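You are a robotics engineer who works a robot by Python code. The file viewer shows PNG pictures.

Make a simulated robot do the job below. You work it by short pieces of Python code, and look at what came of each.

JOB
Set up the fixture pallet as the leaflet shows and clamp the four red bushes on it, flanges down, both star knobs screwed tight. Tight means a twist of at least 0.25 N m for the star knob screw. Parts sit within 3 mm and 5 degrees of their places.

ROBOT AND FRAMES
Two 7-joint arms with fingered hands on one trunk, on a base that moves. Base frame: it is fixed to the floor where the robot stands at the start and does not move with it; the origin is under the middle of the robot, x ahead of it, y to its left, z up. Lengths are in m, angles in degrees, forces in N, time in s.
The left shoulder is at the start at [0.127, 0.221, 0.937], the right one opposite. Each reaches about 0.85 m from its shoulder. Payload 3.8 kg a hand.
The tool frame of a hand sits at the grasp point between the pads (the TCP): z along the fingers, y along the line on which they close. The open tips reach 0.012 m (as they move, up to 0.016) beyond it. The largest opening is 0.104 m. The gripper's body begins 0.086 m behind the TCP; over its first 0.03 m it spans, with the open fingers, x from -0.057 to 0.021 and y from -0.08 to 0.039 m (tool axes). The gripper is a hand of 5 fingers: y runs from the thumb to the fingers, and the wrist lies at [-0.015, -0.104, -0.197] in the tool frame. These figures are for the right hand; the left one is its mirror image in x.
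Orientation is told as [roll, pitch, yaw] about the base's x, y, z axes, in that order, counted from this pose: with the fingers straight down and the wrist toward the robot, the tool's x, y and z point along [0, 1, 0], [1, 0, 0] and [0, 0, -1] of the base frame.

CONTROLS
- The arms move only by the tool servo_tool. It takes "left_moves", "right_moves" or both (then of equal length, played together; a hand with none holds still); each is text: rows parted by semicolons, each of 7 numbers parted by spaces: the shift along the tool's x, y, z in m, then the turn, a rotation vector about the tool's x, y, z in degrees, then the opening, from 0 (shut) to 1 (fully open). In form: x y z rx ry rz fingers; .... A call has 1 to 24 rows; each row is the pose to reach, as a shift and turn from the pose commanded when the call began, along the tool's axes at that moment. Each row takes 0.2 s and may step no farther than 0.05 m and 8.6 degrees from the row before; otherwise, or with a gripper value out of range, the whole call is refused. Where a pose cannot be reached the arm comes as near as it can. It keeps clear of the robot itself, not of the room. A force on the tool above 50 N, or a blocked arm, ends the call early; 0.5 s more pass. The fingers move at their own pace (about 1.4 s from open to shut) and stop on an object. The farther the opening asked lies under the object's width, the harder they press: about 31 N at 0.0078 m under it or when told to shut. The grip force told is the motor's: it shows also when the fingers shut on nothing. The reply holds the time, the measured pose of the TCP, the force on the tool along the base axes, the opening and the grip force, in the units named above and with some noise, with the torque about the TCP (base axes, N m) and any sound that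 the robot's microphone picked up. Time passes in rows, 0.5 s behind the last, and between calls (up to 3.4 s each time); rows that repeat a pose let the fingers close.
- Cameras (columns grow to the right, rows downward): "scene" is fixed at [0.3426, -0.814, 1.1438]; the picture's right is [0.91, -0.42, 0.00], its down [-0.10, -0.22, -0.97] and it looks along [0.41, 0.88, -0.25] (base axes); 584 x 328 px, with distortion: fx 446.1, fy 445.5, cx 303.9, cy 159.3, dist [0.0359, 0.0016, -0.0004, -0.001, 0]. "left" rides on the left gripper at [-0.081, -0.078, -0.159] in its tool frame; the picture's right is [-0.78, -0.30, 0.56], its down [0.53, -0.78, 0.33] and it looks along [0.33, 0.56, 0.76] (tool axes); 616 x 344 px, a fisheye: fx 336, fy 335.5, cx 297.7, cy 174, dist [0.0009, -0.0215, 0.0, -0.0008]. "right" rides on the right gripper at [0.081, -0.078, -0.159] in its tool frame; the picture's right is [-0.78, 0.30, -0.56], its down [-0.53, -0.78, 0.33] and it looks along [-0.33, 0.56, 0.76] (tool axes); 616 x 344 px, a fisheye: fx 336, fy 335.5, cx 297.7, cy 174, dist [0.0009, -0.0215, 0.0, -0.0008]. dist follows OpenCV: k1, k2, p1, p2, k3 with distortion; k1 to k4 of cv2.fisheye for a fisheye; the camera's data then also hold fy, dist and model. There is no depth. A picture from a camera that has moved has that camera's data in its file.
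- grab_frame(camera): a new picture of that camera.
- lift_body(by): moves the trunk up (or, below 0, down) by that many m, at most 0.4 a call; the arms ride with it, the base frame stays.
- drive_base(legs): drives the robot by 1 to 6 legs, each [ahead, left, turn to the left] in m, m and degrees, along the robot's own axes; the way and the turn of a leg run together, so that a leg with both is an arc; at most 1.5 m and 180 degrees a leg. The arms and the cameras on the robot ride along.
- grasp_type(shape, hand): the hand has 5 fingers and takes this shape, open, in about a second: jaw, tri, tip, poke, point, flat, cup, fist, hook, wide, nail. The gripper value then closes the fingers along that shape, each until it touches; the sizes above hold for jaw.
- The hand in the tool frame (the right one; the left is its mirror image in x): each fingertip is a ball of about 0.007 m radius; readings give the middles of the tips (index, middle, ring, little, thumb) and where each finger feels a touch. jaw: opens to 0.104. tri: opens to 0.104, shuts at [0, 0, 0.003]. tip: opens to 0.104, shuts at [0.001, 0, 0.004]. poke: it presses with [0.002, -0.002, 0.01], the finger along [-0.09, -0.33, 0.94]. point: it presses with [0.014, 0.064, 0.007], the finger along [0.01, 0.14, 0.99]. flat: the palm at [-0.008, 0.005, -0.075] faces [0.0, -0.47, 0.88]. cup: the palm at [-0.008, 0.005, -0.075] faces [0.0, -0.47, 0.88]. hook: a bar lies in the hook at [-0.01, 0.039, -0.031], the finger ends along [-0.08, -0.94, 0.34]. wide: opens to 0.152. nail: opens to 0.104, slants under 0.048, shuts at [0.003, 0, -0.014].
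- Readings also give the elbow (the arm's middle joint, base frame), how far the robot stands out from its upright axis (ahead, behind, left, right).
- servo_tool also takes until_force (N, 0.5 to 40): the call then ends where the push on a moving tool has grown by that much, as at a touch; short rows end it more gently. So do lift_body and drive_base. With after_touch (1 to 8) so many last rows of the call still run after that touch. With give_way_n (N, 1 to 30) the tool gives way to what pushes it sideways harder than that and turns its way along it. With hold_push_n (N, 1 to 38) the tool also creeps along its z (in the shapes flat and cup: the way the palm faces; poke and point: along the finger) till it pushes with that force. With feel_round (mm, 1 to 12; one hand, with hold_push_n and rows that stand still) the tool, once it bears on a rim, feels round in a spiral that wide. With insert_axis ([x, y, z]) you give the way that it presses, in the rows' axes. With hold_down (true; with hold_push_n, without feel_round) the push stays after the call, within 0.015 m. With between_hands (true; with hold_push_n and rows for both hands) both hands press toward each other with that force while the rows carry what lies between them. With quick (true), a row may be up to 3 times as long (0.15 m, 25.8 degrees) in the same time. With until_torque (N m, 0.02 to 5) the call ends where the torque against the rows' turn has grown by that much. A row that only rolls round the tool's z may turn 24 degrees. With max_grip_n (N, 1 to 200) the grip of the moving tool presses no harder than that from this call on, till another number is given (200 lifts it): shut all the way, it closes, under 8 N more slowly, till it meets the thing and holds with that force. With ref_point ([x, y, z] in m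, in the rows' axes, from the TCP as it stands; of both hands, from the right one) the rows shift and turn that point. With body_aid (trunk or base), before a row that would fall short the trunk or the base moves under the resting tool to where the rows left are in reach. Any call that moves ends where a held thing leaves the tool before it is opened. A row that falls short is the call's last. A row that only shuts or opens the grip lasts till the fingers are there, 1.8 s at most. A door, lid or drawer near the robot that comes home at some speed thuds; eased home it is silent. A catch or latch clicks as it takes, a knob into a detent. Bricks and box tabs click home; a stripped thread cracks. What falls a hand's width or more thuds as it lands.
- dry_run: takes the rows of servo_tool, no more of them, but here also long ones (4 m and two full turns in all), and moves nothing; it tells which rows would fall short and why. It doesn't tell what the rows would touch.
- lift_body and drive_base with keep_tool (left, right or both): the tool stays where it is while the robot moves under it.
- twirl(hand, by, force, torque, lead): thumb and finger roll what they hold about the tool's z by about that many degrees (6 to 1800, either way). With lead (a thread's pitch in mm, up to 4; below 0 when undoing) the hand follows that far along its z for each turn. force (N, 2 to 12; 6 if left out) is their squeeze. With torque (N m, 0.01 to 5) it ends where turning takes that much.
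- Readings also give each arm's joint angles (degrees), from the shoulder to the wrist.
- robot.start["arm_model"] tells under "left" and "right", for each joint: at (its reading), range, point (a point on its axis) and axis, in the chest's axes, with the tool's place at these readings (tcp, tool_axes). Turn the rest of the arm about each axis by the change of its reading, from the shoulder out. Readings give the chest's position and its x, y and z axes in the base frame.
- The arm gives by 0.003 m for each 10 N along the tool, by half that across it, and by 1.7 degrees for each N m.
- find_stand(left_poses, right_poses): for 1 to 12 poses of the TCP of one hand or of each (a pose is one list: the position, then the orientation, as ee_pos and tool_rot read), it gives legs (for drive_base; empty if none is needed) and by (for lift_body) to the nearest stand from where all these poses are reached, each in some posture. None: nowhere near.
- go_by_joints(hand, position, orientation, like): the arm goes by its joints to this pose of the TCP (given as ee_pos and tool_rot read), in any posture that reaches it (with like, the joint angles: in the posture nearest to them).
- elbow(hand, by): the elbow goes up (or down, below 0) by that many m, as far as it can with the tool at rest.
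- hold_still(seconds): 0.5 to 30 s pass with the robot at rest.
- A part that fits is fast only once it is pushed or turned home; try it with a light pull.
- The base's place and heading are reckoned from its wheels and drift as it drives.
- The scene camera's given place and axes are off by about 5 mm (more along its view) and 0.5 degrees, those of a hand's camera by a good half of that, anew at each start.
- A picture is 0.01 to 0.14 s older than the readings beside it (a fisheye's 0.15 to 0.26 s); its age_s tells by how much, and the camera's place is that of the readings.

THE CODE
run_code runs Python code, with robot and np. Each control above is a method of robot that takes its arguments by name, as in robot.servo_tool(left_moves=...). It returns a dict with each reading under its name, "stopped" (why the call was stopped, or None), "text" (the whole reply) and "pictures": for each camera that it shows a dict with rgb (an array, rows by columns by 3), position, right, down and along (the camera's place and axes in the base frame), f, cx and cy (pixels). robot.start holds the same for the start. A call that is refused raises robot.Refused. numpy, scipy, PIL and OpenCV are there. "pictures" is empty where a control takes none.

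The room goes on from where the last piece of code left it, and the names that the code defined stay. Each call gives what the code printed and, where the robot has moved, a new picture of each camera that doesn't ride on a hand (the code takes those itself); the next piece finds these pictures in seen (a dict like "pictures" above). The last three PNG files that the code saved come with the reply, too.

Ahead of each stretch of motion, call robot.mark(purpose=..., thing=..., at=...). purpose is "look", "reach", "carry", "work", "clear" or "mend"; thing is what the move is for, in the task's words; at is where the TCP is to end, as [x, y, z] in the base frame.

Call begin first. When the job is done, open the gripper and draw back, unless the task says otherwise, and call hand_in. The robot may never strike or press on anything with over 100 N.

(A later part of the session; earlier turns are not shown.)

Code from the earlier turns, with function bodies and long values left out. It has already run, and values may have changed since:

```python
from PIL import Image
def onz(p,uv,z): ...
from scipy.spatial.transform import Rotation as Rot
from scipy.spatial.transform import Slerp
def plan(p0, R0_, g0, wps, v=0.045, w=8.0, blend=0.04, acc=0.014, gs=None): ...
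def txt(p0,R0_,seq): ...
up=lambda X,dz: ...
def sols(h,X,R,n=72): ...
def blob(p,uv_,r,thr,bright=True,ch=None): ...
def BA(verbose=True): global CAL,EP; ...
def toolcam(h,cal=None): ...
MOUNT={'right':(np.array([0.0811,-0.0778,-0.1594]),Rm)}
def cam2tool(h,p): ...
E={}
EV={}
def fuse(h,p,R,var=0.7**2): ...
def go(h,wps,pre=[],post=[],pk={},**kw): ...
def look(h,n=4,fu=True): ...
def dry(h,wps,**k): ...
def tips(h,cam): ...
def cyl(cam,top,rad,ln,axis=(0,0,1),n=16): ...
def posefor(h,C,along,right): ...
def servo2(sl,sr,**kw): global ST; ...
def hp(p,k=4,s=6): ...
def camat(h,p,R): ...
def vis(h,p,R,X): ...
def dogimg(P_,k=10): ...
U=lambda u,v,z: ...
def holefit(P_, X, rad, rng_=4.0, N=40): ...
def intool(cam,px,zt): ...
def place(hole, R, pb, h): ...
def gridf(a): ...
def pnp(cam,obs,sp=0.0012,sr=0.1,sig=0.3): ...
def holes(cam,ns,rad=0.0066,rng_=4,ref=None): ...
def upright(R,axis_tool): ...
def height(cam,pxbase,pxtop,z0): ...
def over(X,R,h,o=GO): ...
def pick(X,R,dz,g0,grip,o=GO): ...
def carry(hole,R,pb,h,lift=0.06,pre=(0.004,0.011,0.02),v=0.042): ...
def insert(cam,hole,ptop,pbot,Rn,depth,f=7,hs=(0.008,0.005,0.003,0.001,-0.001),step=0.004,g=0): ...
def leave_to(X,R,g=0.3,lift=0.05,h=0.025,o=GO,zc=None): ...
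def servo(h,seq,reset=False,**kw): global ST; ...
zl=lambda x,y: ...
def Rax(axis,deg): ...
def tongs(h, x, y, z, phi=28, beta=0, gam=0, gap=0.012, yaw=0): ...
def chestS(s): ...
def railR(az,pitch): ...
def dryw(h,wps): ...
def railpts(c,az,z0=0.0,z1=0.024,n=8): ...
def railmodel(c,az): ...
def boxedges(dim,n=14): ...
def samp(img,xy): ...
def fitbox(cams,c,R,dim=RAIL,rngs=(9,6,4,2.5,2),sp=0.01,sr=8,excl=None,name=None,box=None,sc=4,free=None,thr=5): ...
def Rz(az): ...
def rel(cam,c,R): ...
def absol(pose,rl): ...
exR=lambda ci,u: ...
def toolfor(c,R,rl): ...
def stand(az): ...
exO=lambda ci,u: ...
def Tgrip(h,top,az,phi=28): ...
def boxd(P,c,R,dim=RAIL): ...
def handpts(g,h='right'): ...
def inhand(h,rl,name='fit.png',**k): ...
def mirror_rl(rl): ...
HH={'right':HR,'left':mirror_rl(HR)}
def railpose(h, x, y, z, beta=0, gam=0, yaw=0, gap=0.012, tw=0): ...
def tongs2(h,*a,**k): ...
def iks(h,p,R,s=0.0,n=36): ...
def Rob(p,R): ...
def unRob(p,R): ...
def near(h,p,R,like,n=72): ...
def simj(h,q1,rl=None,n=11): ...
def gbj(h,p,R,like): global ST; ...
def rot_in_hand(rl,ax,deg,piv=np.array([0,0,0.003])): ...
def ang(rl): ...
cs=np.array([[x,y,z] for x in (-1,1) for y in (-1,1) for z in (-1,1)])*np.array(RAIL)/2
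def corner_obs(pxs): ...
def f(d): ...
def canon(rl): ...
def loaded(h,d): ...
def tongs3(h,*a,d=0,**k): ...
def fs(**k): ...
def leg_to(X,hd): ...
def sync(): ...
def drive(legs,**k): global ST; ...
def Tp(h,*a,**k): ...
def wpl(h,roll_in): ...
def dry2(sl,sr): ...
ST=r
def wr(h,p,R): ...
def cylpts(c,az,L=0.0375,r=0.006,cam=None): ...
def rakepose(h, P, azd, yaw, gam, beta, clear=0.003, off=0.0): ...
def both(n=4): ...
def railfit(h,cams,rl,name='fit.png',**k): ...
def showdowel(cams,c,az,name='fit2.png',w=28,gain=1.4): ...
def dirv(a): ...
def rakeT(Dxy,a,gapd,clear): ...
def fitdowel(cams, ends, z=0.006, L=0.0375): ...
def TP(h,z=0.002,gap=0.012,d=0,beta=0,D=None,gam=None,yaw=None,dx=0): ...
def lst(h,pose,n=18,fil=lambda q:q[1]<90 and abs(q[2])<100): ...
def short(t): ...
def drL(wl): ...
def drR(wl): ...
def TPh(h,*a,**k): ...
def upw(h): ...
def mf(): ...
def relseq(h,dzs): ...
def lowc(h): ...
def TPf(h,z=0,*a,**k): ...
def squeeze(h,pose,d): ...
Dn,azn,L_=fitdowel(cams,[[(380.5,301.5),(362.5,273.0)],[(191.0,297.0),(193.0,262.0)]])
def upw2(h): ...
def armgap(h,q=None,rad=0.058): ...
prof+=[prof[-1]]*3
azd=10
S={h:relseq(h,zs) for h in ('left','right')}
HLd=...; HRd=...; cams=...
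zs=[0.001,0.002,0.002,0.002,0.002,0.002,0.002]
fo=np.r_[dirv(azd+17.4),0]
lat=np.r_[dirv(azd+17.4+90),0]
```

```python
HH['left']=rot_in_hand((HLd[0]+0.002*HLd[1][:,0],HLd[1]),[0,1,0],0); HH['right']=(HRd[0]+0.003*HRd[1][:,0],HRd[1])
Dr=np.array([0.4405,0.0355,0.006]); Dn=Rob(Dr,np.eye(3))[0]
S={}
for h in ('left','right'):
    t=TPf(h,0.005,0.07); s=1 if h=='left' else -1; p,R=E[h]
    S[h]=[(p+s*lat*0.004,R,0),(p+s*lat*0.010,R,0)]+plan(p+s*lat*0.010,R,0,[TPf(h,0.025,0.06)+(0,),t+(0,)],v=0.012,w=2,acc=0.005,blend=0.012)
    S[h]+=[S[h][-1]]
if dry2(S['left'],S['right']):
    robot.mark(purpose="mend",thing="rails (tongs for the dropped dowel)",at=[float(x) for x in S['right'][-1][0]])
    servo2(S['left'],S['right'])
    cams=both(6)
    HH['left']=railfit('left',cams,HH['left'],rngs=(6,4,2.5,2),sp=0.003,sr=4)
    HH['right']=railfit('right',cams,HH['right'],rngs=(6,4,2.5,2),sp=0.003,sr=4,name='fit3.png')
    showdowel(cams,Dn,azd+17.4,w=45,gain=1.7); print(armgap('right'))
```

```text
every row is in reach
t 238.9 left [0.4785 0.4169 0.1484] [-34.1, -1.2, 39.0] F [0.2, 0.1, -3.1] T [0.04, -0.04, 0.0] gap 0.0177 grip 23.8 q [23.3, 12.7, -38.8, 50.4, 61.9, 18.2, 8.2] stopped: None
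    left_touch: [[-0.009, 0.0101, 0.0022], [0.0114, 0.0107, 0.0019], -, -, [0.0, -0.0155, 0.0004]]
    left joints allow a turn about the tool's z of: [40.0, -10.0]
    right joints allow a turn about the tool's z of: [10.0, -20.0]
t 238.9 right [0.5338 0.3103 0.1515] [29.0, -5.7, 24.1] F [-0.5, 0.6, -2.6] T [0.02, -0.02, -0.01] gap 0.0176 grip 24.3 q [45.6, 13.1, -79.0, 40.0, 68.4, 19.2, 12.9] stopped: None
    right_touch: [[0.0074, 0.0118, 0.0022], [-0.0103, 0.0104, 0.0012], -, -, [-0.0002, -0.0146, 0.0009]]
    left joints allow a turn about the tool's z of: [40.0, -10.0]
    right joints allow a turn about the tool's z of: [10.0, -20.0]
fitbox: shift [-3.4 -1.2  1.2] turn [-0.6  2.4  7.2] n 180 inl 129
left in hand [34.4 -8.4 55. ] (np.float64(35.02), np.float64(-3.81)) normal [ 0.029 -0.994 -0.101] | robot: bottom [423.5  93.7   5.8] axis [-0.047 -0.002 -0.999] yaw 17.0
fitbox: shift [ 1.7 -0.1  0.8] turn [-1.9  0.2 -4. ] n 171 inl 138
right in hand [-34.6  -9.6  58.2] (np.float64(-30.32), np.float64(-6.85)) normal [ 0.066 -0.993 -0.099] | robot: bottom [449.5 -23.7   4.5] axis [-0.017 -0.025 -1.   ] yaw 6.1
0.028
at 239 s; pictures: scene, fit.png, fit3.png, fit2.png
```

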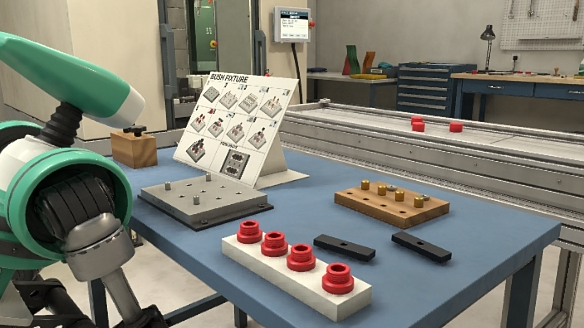

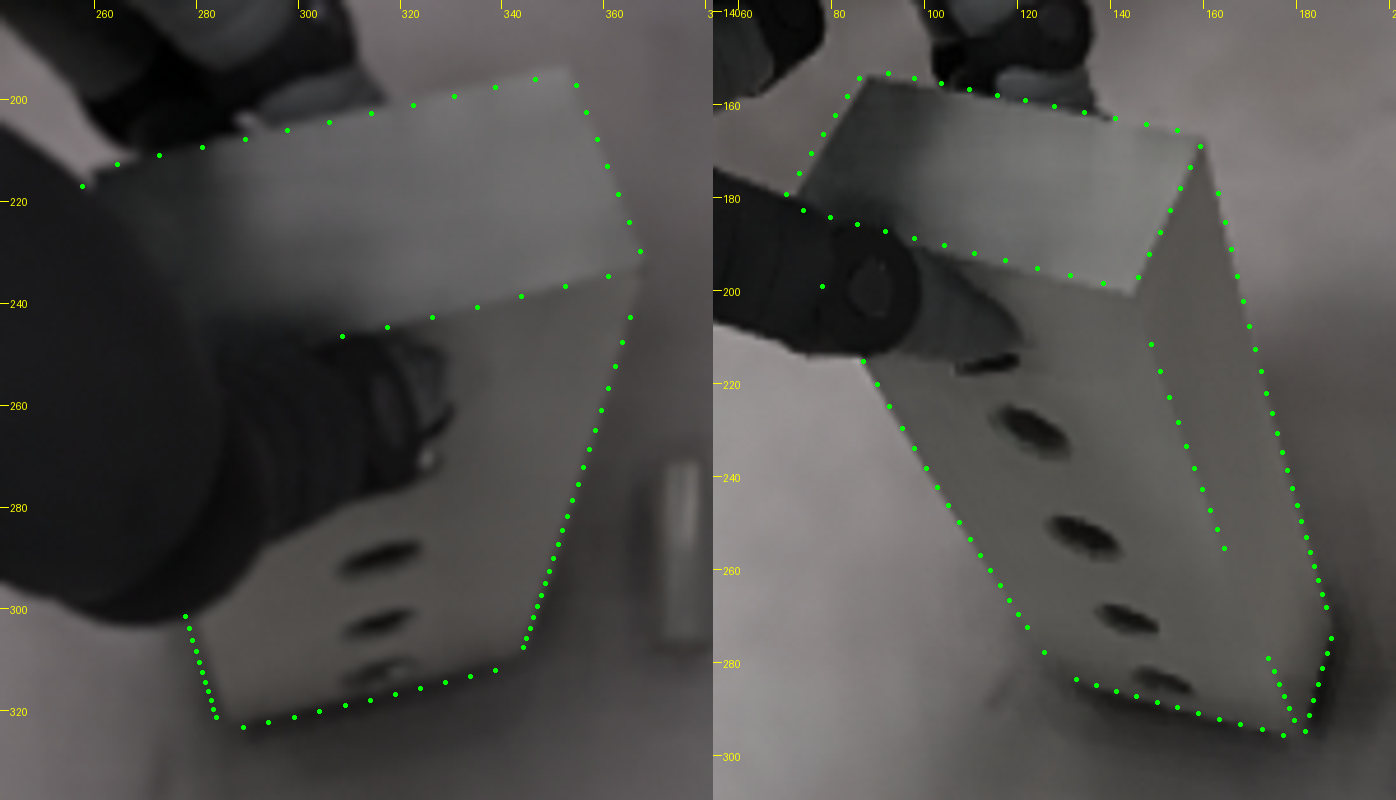

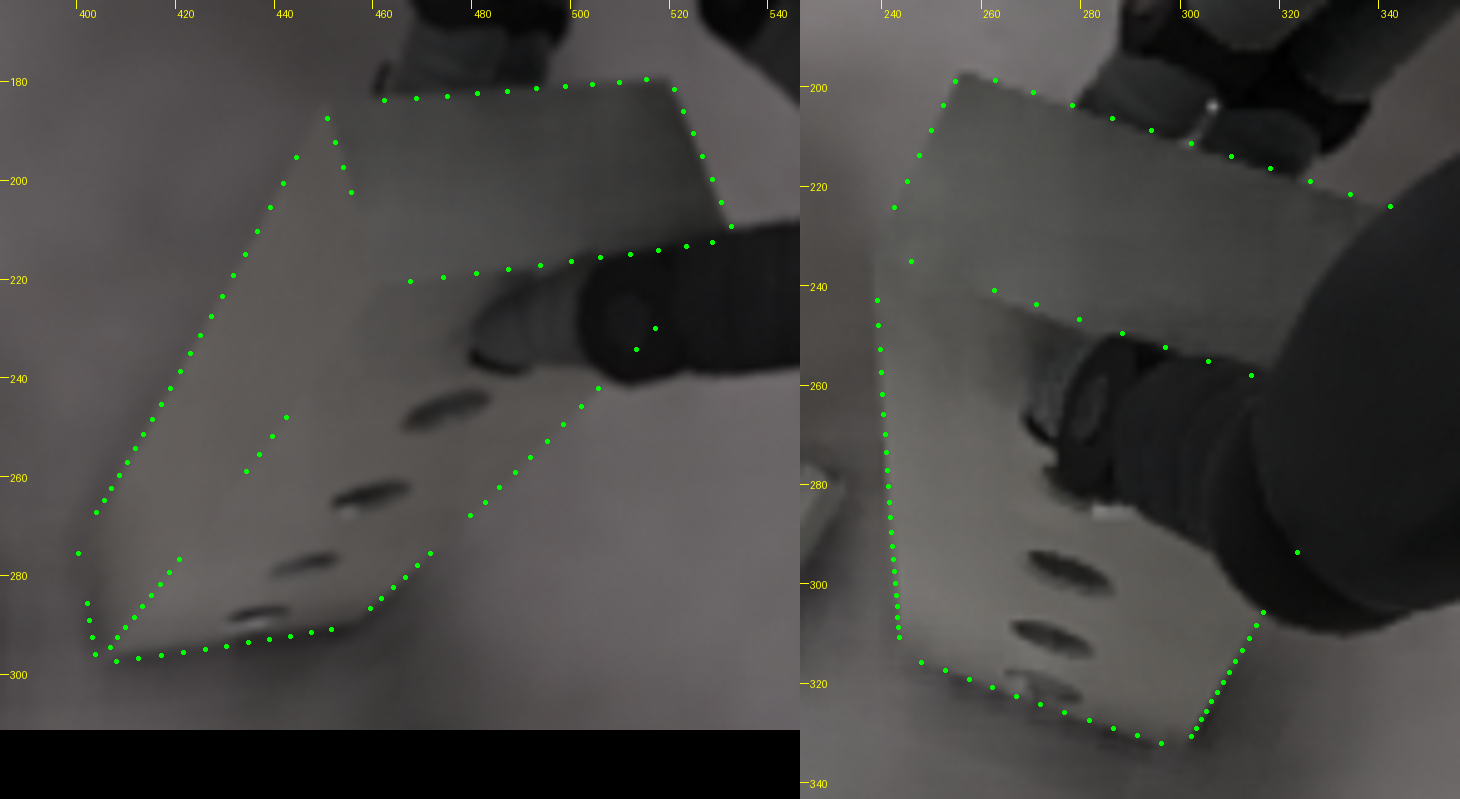

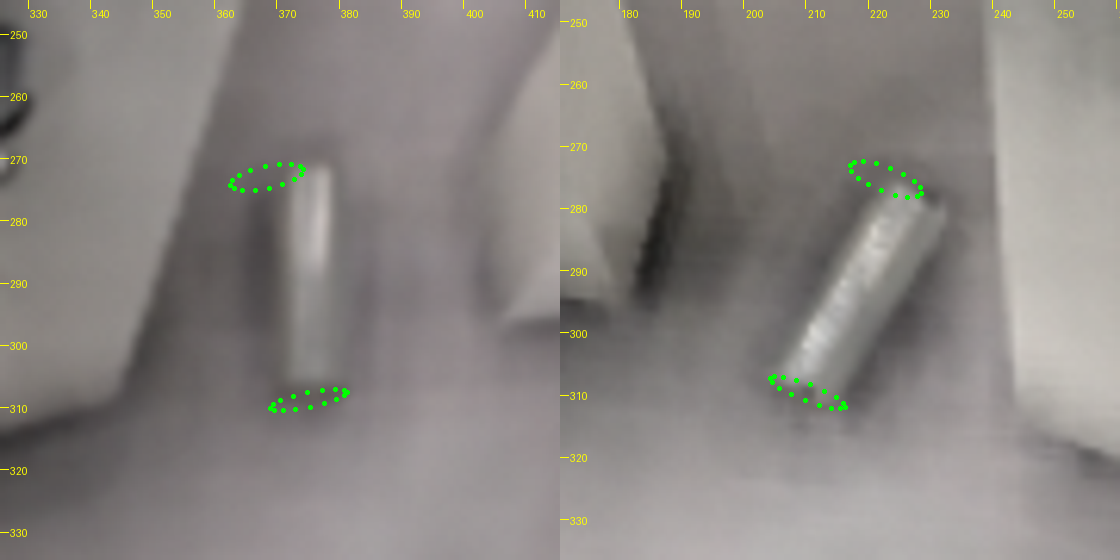

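```python
azd=6
S={}
for h in ('left','right'):
    t=TPf(h,0.003,0.072); sl=Slerp([0,1],Rot.from_matrix([E[h][1],t[1]]))
    S[h]=[(E[h][0]*(1-a)+t[0]*a,sl(a).as_matrix(),0) for a in (0.3,0.7,1)]+[(up(t[0],-z),t[1],0) for z in (0.002,0.004,0.004,0.004,0.004)]
    print(h,((t[0]-E[h][0])*1000).round(1),np.degrees(Rot.from_matrix(t[1]@E[h][1].T).as_rotvec()).round(1))
DR={'left':-18,'right':-13.5}
if dry2(S['left']+[squeeze('left',S['left'][-1][:2],DR['left'])+(0,)],S['right']+[squeeze('right',S['right'][-1][:2],DR['right'])+(0,)]):
    servo2(S['left'],S['right']); print(mf())
```

```text
left [ 2.7  5.8 -3.2] [  0.6  -2.6 -11. ]
right [-2.1 -9.1 -2.5] [ 1.6 -0.5 -0.1]
every row is in reach
t 240.6 left [0.4814 0.4229 0.1431] [-35.0, -3.7, 28.0] F [-1.0, 2.1, 7.6] T [-0.07, 0.17, 0.0] gap 0.0192 grip 23.8 q [33.5, 18.1, -58.4, 42.2, 51.8, 23.5, 29.1] stopped: None
    left_mean force: [-0.75, 1.18, 7.03]
    left_touch: [[-0.0092, 0.0111, 0.0014], [0.0115, 0.0116, 0.0022], -, -, [0.0008, -0.016, 0.0012]]
    left joints allow a turn about the tool's z of: [20.0, -20.0]
    right joints allow a turn about the tool's z of: [10.0, -10.0]
t 240.6 right [0.5333 0.2997 0.1489] [30.4, -7.1, 23.9] F [-1.6, -2.1, 7.4] T [-0.09, 0.21, 0.04] gap 0.0177 grip 23.9 q [47.0, 12.1, -84.6, 35.1, 64.4, 24.3, 22.6] stopped: None
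    right_mean force: [-1.37, -2.63, 7.21]
    right_touch: [[0.0076, 0.0121, 0.0027], [-0.0104, 0.0103, 0.0015], -, -, [-0.0013, -0.0162, 0.0047]]
    left joints allow a turn about the tool's z of: [20.0, -20.0]
    right joints allow a turn about the tool's z of: [10.0, -10.0]
[array([-0.75,  1.18,  7.03]), array([-1.37, -2.63,  7.21])]
at 241 s; pictures: scene
```

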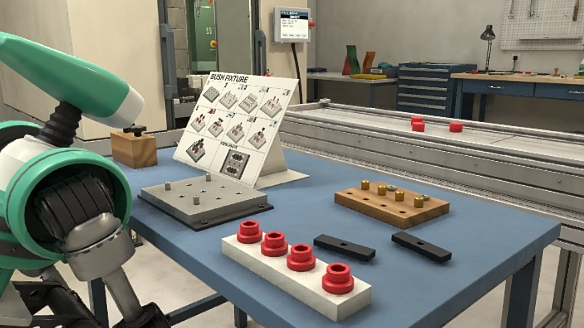

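```python
S={}
for h in ('left','right'):
    p,R=E[h]; p=up(p,0.0019); S[h]=[(p,R,0),(p,R,0),(p,R,0)]+[squeeze(h,(p,R),DR[h]*a)+(0,) for a in (0.1,0.3,0.55,0.8,0.95,1,1)]
servo2(S['left'],S['right'],max_grip_n=3); print(ST['left_fingertips'],ST['right_fingertips'])
cams=both(6)
HLn=railfit('left',cams,loaded('left',-16),rngs=(8,6,4,2.5,2),sp=0.003,sr=4)
HRn=railfit('right',cams,loaded('right',-12),rngs=(8,6,4,2.5,2),sp=0.003,sr=4,name='fit3.png')
```

```text
t 243.2 left [0.4819 0.4222 0.1444] [-17.1, -3.7, 27.8] F [0.9, -0.1, 1.0] T [-0.05, 0.01, 0.05] gap 0.0195 grip 3.2 q [24.2, 13.5, -41.0, 56.6, 106.3, 18.5, -52.9] stopped: None
    left_touch: [[-0.0104, 0.0088, 0.0029], [0.0094, 0.0103, 0.0033], -, -, [0.001, -0.0158, 0.0035]]
    left joints allow a turn about the tool's z of: [80.0, -20.0]
    right joints allow a turn about the tool's z of: [0.0, -50.0]
t 243.2 right [0.5327 0.3001 0.1469] [16.9, -7.0, 23.7] F [0.5, -0.4, 1.4] T [0.02, 0.01, -0.02] gap 0.0199 grip 2.9 q [31.9, 8.3, -48.4, 47.7, 85.7, 12.3, -41.2] stopped: None
    right_touch: [[0.0088, 0.012, 0.0032], [-0.0095, 0.011, 0.0037], -, -, [0.0005, -0.015, 0.0032]]
    left joints allow a turn about the tool's z of: [80.0, -20.0]
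    right joints allow a turn about the tool's z of: [0.0, -50.0]
[[-0.0076, 0.0142, 0.0043], [0.0078, 0.0172, 0.0039], [0.0252, -0.0058, -0.0618], [0.0363, -0.0077, -0.0666], [-0.0003, -0.018, 0.0032]] [[0.0089, 0.0173, 0.0039], [-0.0094, 0.0176, 0.0037], [-0.0246, -0.006, -0.0618], [-0.0364, -0.0068, -0.0673], [-0.0005, -0.0171, 0.0033]]
fitbox: shift [ 4.4 -2.6 -1.1] turn [-1.1 -2.7 -3. ] n 163 inl 111
left in hand [15.  -5.8 65. ] (np.float64(16.73), np.float64(-1.89)) normal [ 0.116 -0.991 -0.069] | robot: bottom [439.4  97.3  -0.1] axis [ 0.034  0.    -0.999] yaw 2.9
fitbox: shift [ 1.6  0.9 -4.2] turn [-0.8 -0.4  0.4] n 163 inl 97
right in hand [-23.5  -8.3  68.5] (np.float64(-19.2), np.float64(-6.78)) normal [ 0.037 -0.993 -0.112] | robot: bottom [451.  -33.7  -3.5] axis [ 0.009 -0.039 -0.999] yaw 6.1
at 243 s; pictures: scene, fit.png, fit3.png
```

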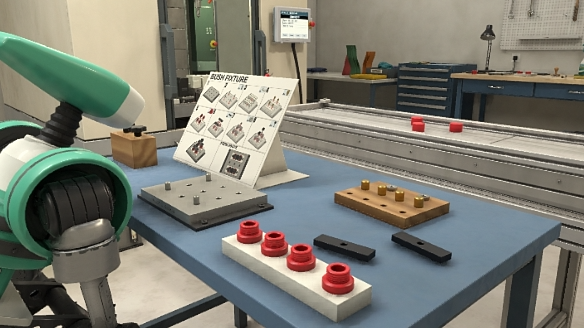

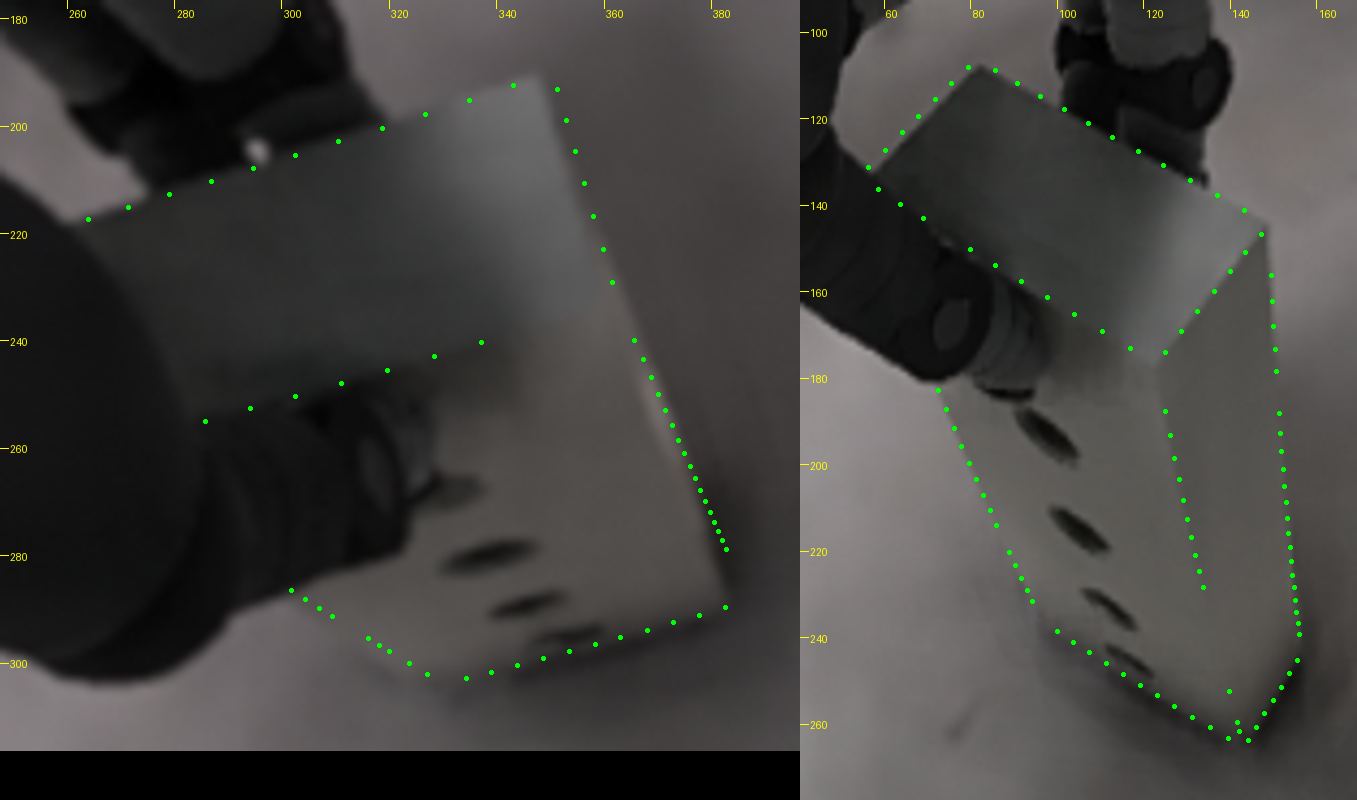

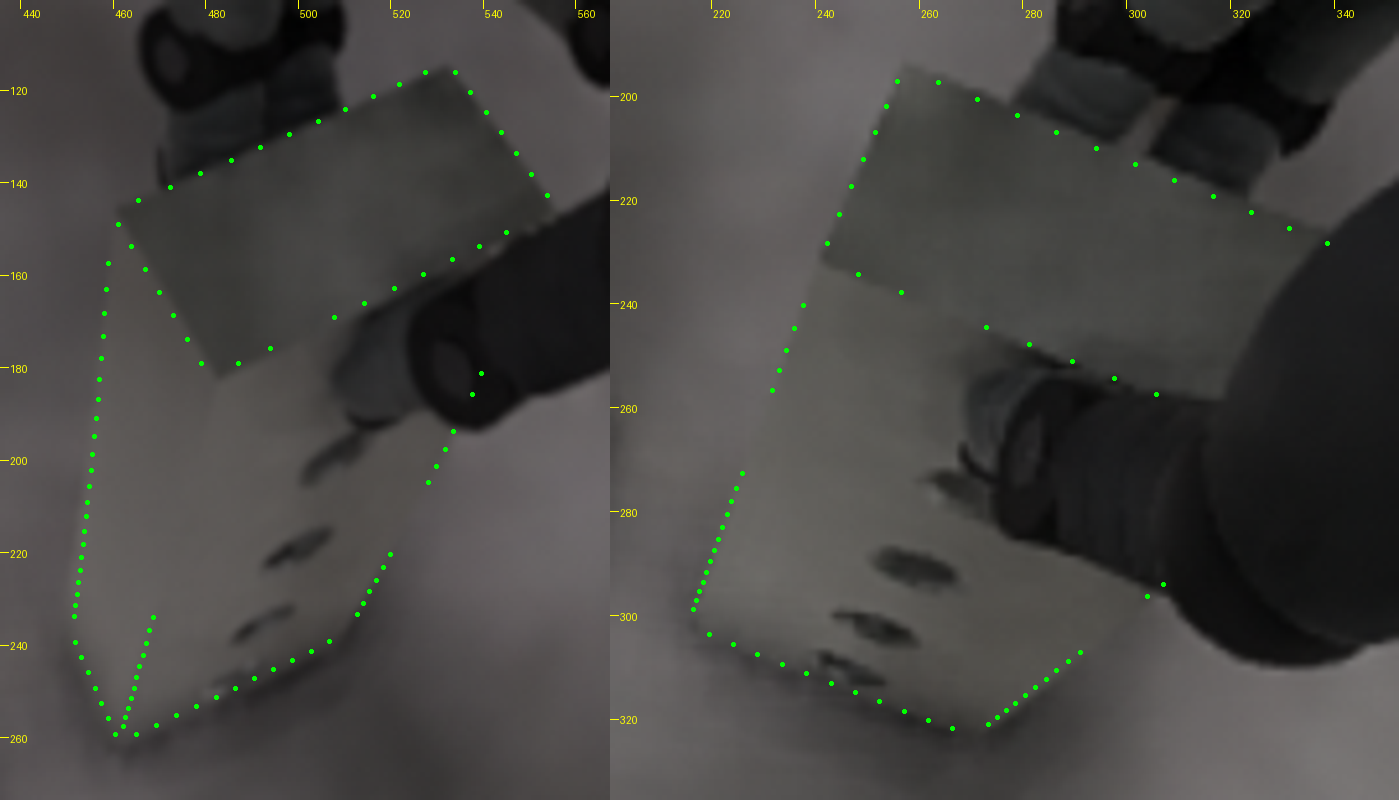

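```python
zs=[0,0,0,0,0.001,0.003,0.0045,0.0045,0.0045,0.0045,0.0045]
servo2(relseq('left',zs),relseq('right',zs),max_grip_n=28); print(mf(),ST['left_fingertips'],ST['right_fingertips'])
def both(n=8):
    EV['left']=EV['right']=None; c=(look('left',n),look('right',n)); EV['left']=EV['right']=0.1; return c
cams=both()
HH['left']=railfit('left',cams,HLn,rngs=(6,4,2.5,2),sp=0.003,sr=4)
HH['right']=railfit('right',cams,(HRn[0]-0.003*HRn[1][:,0],HRn[1]),rngs=(6,4,2.5,2),sp=0.003,sr=4,name='fit3.png')
showdowel(cams,Rob(np.array([0.440,0.032,0.006]),np.eye(3))[0],17.4,w=35,gain=1.7)
```

```text
t 245.6 left [0.4822 0.4226 0.148 ] [-17.1, -3.7, 27.8] F [0.5, 0.4, -3.0] T [0.02, -0.02, -0.03] gap 0.017 grip 27.9 q [23.6, 14.1, -40.8, 58.3, 108.9, 18.8, -55.8] stopped: None
    left_mean force: [-0.19, -0.31, -2.67]
    left_touch: [[-0.0088, 0.0101, 0.0016], [0.0142, 0.0117, 0.0025], -, -, [0.0025, -0.0154, 0.0]]
    left joints allow a turn about the tool's z of: [90.0, -20.0]
    right joints allow a turn about the tool's z of: [0.0, -60.0]
t 245.6 right [0.5322 0.3    0.1521] [16.8, -7.1, 23.7] F [1.3, 0.8, -2.2] T [0.01, 0.02, 0.02] gap 0.0159 grip 27.9 q [31.5, 9.0, -48.6, 49.5, 90.5, 12.5, -45.8] stopped: None
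    right_mean force: [0.04, -0.18, -2.53]
    right_touch: [[0.007, 0.0114, 0.0021], [-0.0102, 0.0118, 0.0031], -, -, [-0.0029, -0.0146, 0.0015]]
    left joints allow a turn about the tool's z of: [90.0, -20.0]
    right joints allow a turn about the tool's z of: [0.0, -60.0]
[array([-0.19, -0.31, -2.67]), array([ 0.04, -0.18, -2.53])] [[-0.0083, 0.0131, 0.0029], [0.0141, 0.0151, 0.0028], [0.0258, -0.0056, -0.065], [0.0366, -0.0063, -0.0706], [-0.0003, -0.0149, 0.0021]] [[0.0069, 0.0166, 0.0029], [-0.0092, 0.0149, 0.0045], [-0.0261, -0.0037, -0.0659], [-0.0369, -0.0051, -0.0719], [-0.0004, -0.015, 0.0015]]
fitbox: shift [-2.9  1.1  3.2] turn [0.2 2.3 2.2] n 177 inl 145
left in hand [16.3 -7.7 61.1] (np.float64(18.06), np.float64(-3.84)) normal [ 0.069 -0.993 -0.093] | robot: bottom [433.6 100.1   7.2] axis [-0.002  0.018 -1.   ] yaw 5.1
fitbox: shift [-1.3 -2.2  2.6] turn [ 0.3 -0.4  1.3] n 178 inl 137
right in hand [-23.1  -9.7  62.6] (np.float64(-19.05), np.float64(-6.28)) normal [ 0.012 -0.994 -0.111] | robot: bottom [450.8 -34.8   5.3] axis [ 0.02  -0.037 -0.999] yaw 7.5
at 246 s; pictures: scene, fit.png, fit3.png, fit2.png
```

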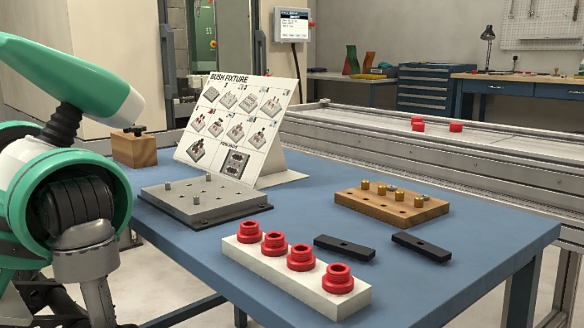

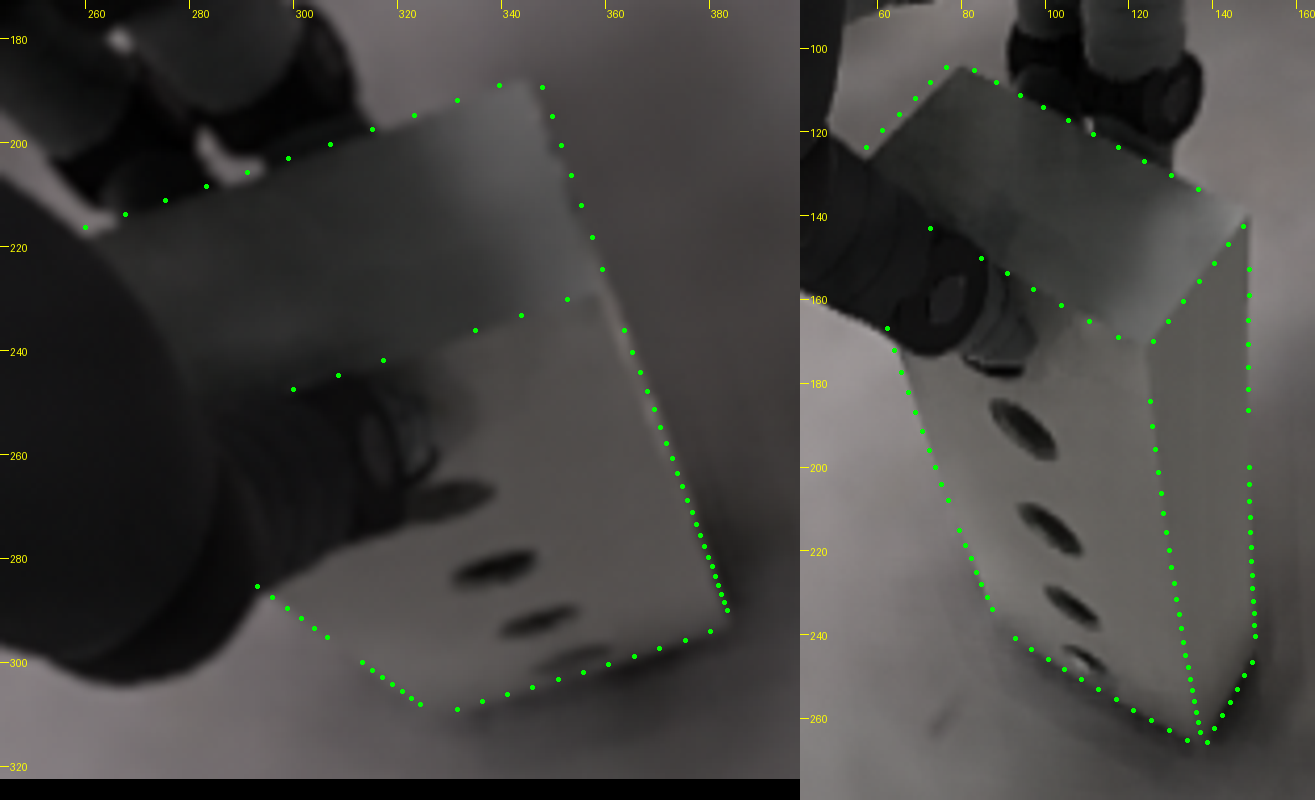

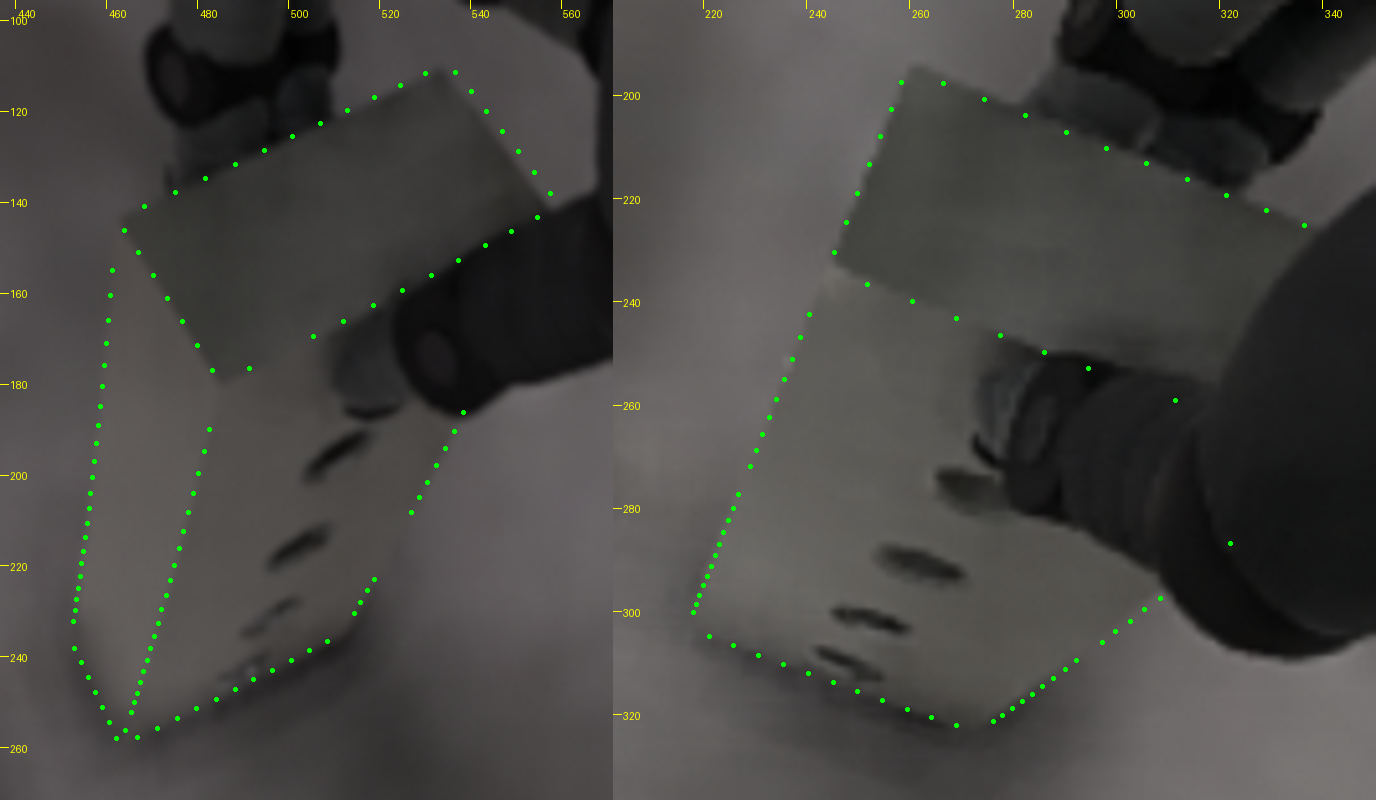

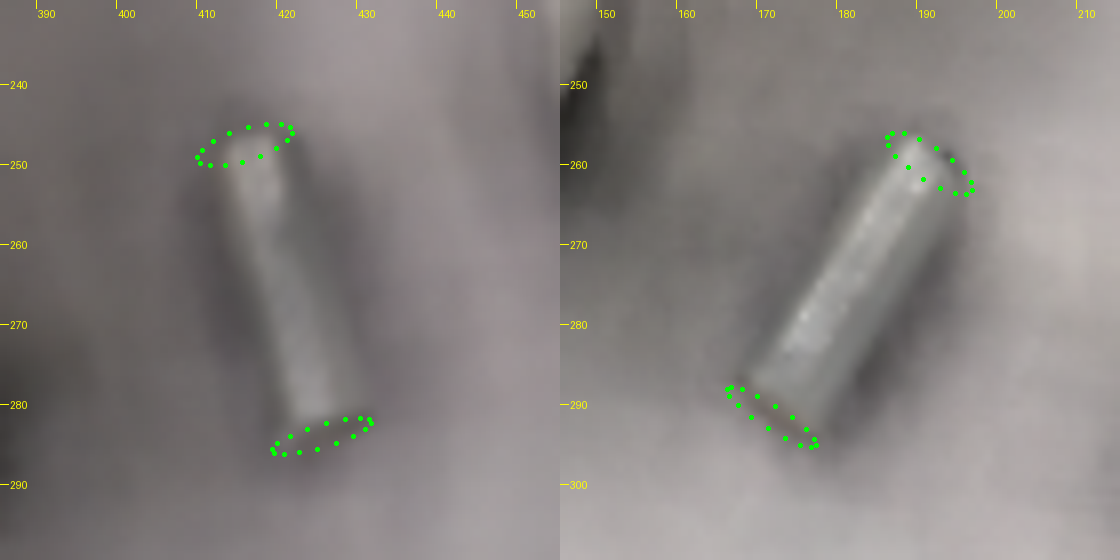

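```python
Dr=np.array([0.4405,0.0318,0.006]); Dn=Rob(Dr,np.eye(3))[0]; azd=2.0
def lowc(h):
    c,R=absol(E[h],HH[h]); return (c+cs@R.T)[:,2].min()
FL={h:lowc(h)-0.0034 for h in ('left','right')}; print(FL)
def VP(h,zo,beta,gap,d,**k):  # zo: height of the inner bottom edge
    return TPf(h,zo,gap,d=d,beta=beta,**k)
e0=0.056*np.sin(np.radians(3.2))
LIFT=[(0,3.2,.0117,5),(0,3.2,.0117,9),(0.001,3.2,.0117,11),(0.0035,3.5,.0117,11.4),(0.009,5,.0115,11.7),(0.018,8,.011,12),(0.030,12,.010,12),(0.044,16,.006,12),(0.058,20,.002,12),(0.070,23,0,12),(0.078,25,0,12.2)]
for z,b,g,d_ in LIFT: print(z,b,[round(wr(h,*unRob(*VP(h,e0+z,b,g,d_)))[1],3) for h in ('left','right')],wr('left',*unRob(*VP('left',e0+z,b,g,d_)))[0].round(3))
cl=[VP(h,0.003,1,0.012,0)[0]+VP(h,0.003,1,0.012,0)[1]@MOUNT[h][0] for h in ('left','right')]; print('cams apart',np.linalg.norm(cl[0]-cl[1]).round(3),unRob(cl[0],np.eye(3))[0],unRob(cl[1],np.eye(3))[0])
def UP(h): return [VP(h,z,25,0,d_,D=np.array([x,y,0]),yaw=0) for x,y,z,d_ in ((0.45,0.02,0.13,14),(0.47,0.01,0.25,20),(0.49,0,0.45,22),(0.50,0,0.65,24),(0.51,0,0.84,26),(0.58,0,0.87,27),(0.66,0,0.86,28),(0.66,0,0.83,30))]
W_={h:[VP(h,0.004,1.5,0.04,0),VP(h,0.003,1.5,0.012,0),VP(h,e0,3.2,0.0117,2)]+[VP(h,e0+z,b,g,d_) for z,b,g,d_ in LIFT[1::2]+LIFT[-1:]]+UP(h) for h in ('left','right')}
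dry2([w+(0,) for w in W_['left']],[w+(0,) for w in W_['right']])
```

```text
{'left': np.float64(0.0032282283357466944), 'right': np.float64(0.0005873338017437645)}
0 3.2 [np.float64(0.585), np.float64(0.6)] [0.315 0.162 0.309]
0 3.2 [np.float64(0.591), np.float64(0.606)] [0.314 0.174 0.302]
0.001 3.2 [np.float64(0.593), np.float64(0.608)] [0.313 0.18  0.299]
0.0035 3.5 [np.float64(0.592), np.float64(0.607)] [0.313 0.182 0.3  ]
0.009 5 [np.float64(0.591), np.float64(0.605)] [0.313 0.191 0.3  ]
0.018 8 [np.float64(0.591), np.float64(0.604)] [0.312 0.206 0.3  ]
0.03 12 [np.float64(0.591), np.float64(0.604)] [0.312 0.224 0.299]
0.044 16 [np.float64(0.591), np.float64(0.603)] [0.311 0.24  0.299]
0.058 20 [np.float64(0.593), np.float64(0.604)] [0.31  0.255 0.298]
0.07 23 [np.float64(0.594), np.float64(0.604)] [0.31  0.266 0.298]
0.078 25 [np.float64(0.595), np.float64(0.606)] [0.31  0.274 0.297]
cams apart 0.021 [0.357  0.0361 0.3188] [0.3473 0.0175 0.3165]
left hand would fall short: row 13, 14, 15 (row 13: joint 4, 5 at its end (1 is at the shoulder); short by 0.078 m and 0.0 degrees; another posture of the arm reaches the last pose; with body_aid the robot looks for a place from which the rows are in reach)
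right hand would fall short: row 13, 14 (row 13: joint 4, 5 at its end (1 is at the shoulder); short by 0.051 m and 0.0 degrees; another posture of the arm reaches the last pose; with body_aid the robot looks for a place from which the rows are in reach)
at 246 s; pictures: scene
```

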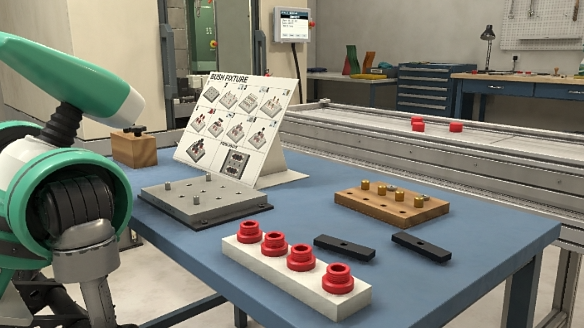

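```python
LIFT=[(0,3.2,.0117,5,0),(0,3.2,.0117,9,0),(0.001,3.2,.0117,11,0),(0.0035,3.5,.0117,11.4,0),(0.009,5,.0115,11.7,-0.001),(0.018,8,.011,12,-0.004),(0.030,12,.010,12,-0.010),(0.044,16,.006,12,-0.018),(0.058,19.5,.002,12,-0.027),(0.070,21.5,0,12,-0.034),(0.078,22,0,12.2,-0.038)]
def LP(h,z,b,g,d_,dy): return VP(h,e0+z,b,g,d_,D=Dr+np.array([0,dy,0]))
print([wr('left',*unRob(*LP('left',*l)))[0][1].round(3) for l in LIFT],[round(wr('right',*unRob(*LP('right',*l)))[1],3) for l in LIFT])
base={h:[VP(h,0.004,2.5,0.04,0),VP(h,e0,3.2,0.012,0),VP(h,e0,3.2,0.0117,2)]+[LP(h,*l) for l in LIFT[1::2]+LIFT[-1:]] for h in ('left','right')}
def tryup(path,b=22):
    W_={h:base[h]+[VP(h,z,b,0,d_,D=np.array([x,y,0]),yaw=0) for x,y,z,d_ in path] for h in ('left','right')}
    print(short(robot.dry_run(left_moves=txt(*E['left'],[w+(0,) for w in W_['left']]),right_moves=txt(*E['right'],[w+(0,) for w in W_['right']]))['text']))
for xm in (0.55,0.60,0.65):
    print(xm); tryup([(0.46,0,0.13,14),(0.5,0,0.25,18),(xm-0.03,0,0.45,20),(xm,0,0.65,22),(xm,0,0.84,24),(xm+0.07,0,0.87,25),(xm+0.15,0,0.86,26),(xm+0.15,0,0.82,28)])
```

```text
[np.float64(0.162), np.float64(0.174), np.float64(0.18), np.float64(0.182), np.float64(0.19), np.float64(0.202), np.float64(0.214), np.float64(0.222), np.float64(0.226), np.float64(0.226), np.float64(0.224)] [np.float64(0.6), np.float64(0.606), np.float64(0.608), np.float64(0.607), np.float64(0.605), np.float64(0.604), np.float64(0.603), np.float64(0.602), np.float64(0.602), np.float64(0.599), np.float64(0.594)]
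0.55
left hand would fall short: row 13, 14, 15, 16, 17 (row 13: joint 3, 5 at its end (1 is at the shoulder); short by 0.091 m and 1.0 | right hand would fall short: row 13, 14, 15, 16 (row 13: joint 3, 5 at its end (1 is at the shoulder); short by 0.052 m and 0.0 de
0.6
left hand would fall short: row 13, 14, 15, 16 (row 13: joint 3, 5 at its end (1 is at the shoulder); short by 0.051 m and 0.0 deg | right hand would fall short: row 14, 15, 16 (row 14: joint 1, 3, 5 at its end (1 is at the shoulder); short by 0.182 m and 1.0 deg
0.65
every row is in reach
at 246 s; pictures: scene
```

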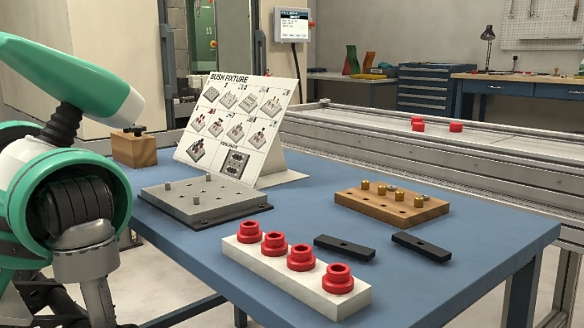

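```python
def chS(s):
    pit=30.86+(5.5-30.86)*s/0.264; return np.array([0.1212*(1-s/0.264)+0.001*s/0.264,0,0.8895+0.305*s/0.264]),Rax([0,1,0],pit)
def emu(pose,s):
    p,R=unRob(*pose); c1,R1=chS(s); c0,R0c=chS(0); return Rob(c0+R0c@R1.T@(p-c1),R0c@R1.T@R)
def tryup2(path,b=22,base_=None):
    W_={h:(base[h] if base_ is None else base_[h])+[emu(VP(h,z,b,0,d_,D=np.array([x,y,0]),yaw=0),s) for x,y,z,d_,s in path] for h in ('left','right')}
    print(short(robot.dry_run(left_moves=txt(*E['left'],[w+(0,) for w in W_['left']]),right_moves=txt(*E['right'],[w+(0,) for w in W_['right']]))['text']))
for xm in (0.47,0.52,0.57):
  for z1 in (0.22,0.35):
    print(xm,z1); tryup2([(0.46,0,0.13,14,0),(xm,0,z1,18,0),(xm,0,z1+0.13,20,0.13),(xm,0,z1+0.264,22,0.264),(xm,0,0.72,23,0.264),(xm,0,0.85,24,0.264),(xm+0.07,0,0.87,25,0.264),(xm+0.15,0,0.86,26,0.264),(xm+0.15,0,0.82,28,0.264)])
```

```text
0.47 0.22
left hand would fall short: row 13 (row 13: the arm would meet the robot's body; short by 0.019 m and 2.0 degrees; another posture | right hand would fall short: row 13 (row 13: the arm would meet the robot's body; short by 0.02 m and 2.0 degrees; another posture
0.47 0.35
every row is in reach
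0.52 0.22
right hand would fall short: row 13 (row 13: the arm is stretched; short by 0.014 m and 1.0 degrees; another posture of the arm re
0.52 0.35
every row is in reach
0.57 0.22
left hand would fall short: row 13 (row 13: the arm is stretched; short by 0.065 m and 5.0 degrees; another posture of the arm rea | right hand would fall short: row 13 (row 13: the arm is stretched; short by 0.08 m and 6.0 degrees; another posture of the arm rea
0.57 0.35
every row is in reach
at 246 s; pictures: scene
```

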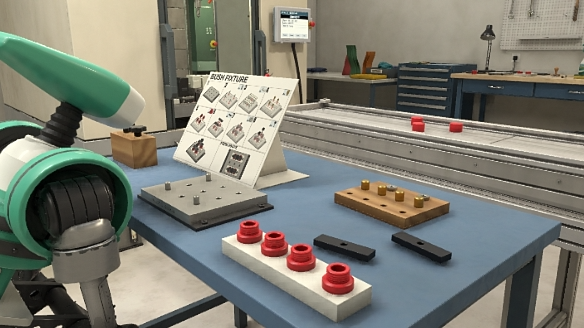

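```python
HH['left']=rot_in_hand(HH['left'],[0,1,0],-0.2); HH['right']=rot_in_hand(HH['right'],[0,1,0],0.4)
prof=[(0.060,2,0.003,0),(0.048,3.2,0.002,0),(0.036,3.2,0.0015,0),(0.027,3.2,0.001,0),(0.020,3.2,0.0008,0),(0.0155,3.2,0.0005,0),(0.0125,3.2,0.0005,0.3),(0.0117,3.2,0.0003,1.2),(0.0117,3.2,-0.0008,1.8)]
prof+=[prof[-1]]*4
S={}
for h in ('left','right'):
    S[h]=[VP(h,0.056*np.sin(np.radians(b))+z,b,g,d_)+(0,) for g,b,z,d_ in prof]
    sl=Slerp([0,1],Rot.from_matrix([E[h][1],S[h][0][1]])); S[h]=[(E[h][0]*0.55+S[h][0][0]*0.45,sl(0.45).as_matrix(),0)]+S[h]
    print(h,((S[h][1][0]-E[h][0])*1000).round(1))
if dry2(S['left'],S['right']):
    robot.mark(purpose="mend",thing="dropped dowel",at=[float(x) for x in S['right'][-1][0]])
    servo2(S['left'],S['right']); AIM={h:S[h][-1][:2] for h in S}
    fo=np.r_[dirv(azd+17.4),0]; lat=np.r_[dirv(azd+17.4+90),0]; print([(round(f@fo,2),round(f@lat,2),f[2]) for f in mf()],armgap('right'),ST['left_fingertips'],ST['right_fingertips'])
    cams=both()
    HLd=railfit('left',cams,loaded('left',1.5),rngs=(6,4,2.5,2),sp=0.003,sr=4)
    HRd=railfit('right',cams,loaded('right',1.5),rngs=(6,4,2.5,2),sp=0.003,sr=4,name='fit3.png')
    showdowel(cams,Dn,azd+17.4,w=40,gain=1.8)
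```

```text
left [ 5.3 -1.5 -0.2]
right [-4.2 -3.4 -0.6]
every row is in reach
t 248.5 left [0.4931 0.4015 0.1431] [-22.9, -3.5, 25.2] F [0.7, 0.2, -2.2] T [0.07, 0.0, -0.02] gap 0.0171 grip 28.0 q [28.0, 13.6, -45.8, 51.9, 89.3, 14.9, -30.0] stopped: None
    left_mean force: [0.11, 0.34, -1.54]
    left_touch: [[-0.0109, 0.0108, 0.0001], [0.0082, 0.0124, 0.0032], -, -, [-0.0035, -0.0145, 0.0006]]
    left joints allow a turn about the tool's z of: [50.0, -20.0]
    right joints allow a turn about the tool's z of: [0.0, -40.0]
t 248.5 right [0.5196 0.3179 0.1477] [23.5, -6.0, 17.8] F [-0.5, -0.4, 1.5] T [-0.08, 0.02, 0.01] gap 0.0157 grip 28.4 q [34.3, 7.8, -55.9, 44.3, 81.4, 16.7, -22.5] stopped: None
    right_mean force: [-0.4, -0.13, 0.83]
    right_touch: [[0.0072, 0.012, 0.0028], [-0.0101, 0.0106, 0.0033], -, -, [-0.002, -0.0152, 0.002]]
    left joints allow a turn about the tool's z of: [50.0, -20.0]
    right joints allow a turn about the tool's z of: [0.0, -40.0]
[(np.float64(0.22), np.float64(0.28), np.float64(-1.54)), (np.float64(-0.42), np.float64(0.01), np.float64(0.83))] 0.053 [[-0.0092, 0.0112, 0.0028], [0.008, 0.0157, 0.0022], [0.0258, -0.0056, -0.065], [0.0366, -0.0063, -0.0706], [-0.0039, -0.0146, 0.001]] [[0.008, 0.0158, 0.0042], [-0.009, 0.0159, 0.0025], [-0.0261, -0.0037, -0.0659], [-0.0369, -0.0051, -0.0719], [-0.0004, -0.0157, 0.0038]]
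fitbox: shift [ 2.3 -0.8  0.3] turn [ 0.7 -0.1 -0.3] n 178 inl 133
left in hand [15.9 -6.  61.1] (np.float64(19.95), np.float64(-3.42)) normal [ 0.074 -0.993 -0.09 ] | robot: bottom [442.2  64.6   3. ] axis [ 0.011 -0.053 -0.999] yaw 1.8
fitbox: shift [-0.   0.  -1.4] turn [-0.7 -0.2 -2.4] n 170 inl 141
right in hand [-24.8  -9.9  63.4] (np.float64(-20.88), np.float64(-6.23)) normal [ 0.054 -0.994 -0.095] | robot: bottom [440.4  -2.7   1.1] axis [-0.005  0.046 -0.999] yaw -0.1
at 249 s; pictures: scene, fit.png, fit3.png, fit2.png
```

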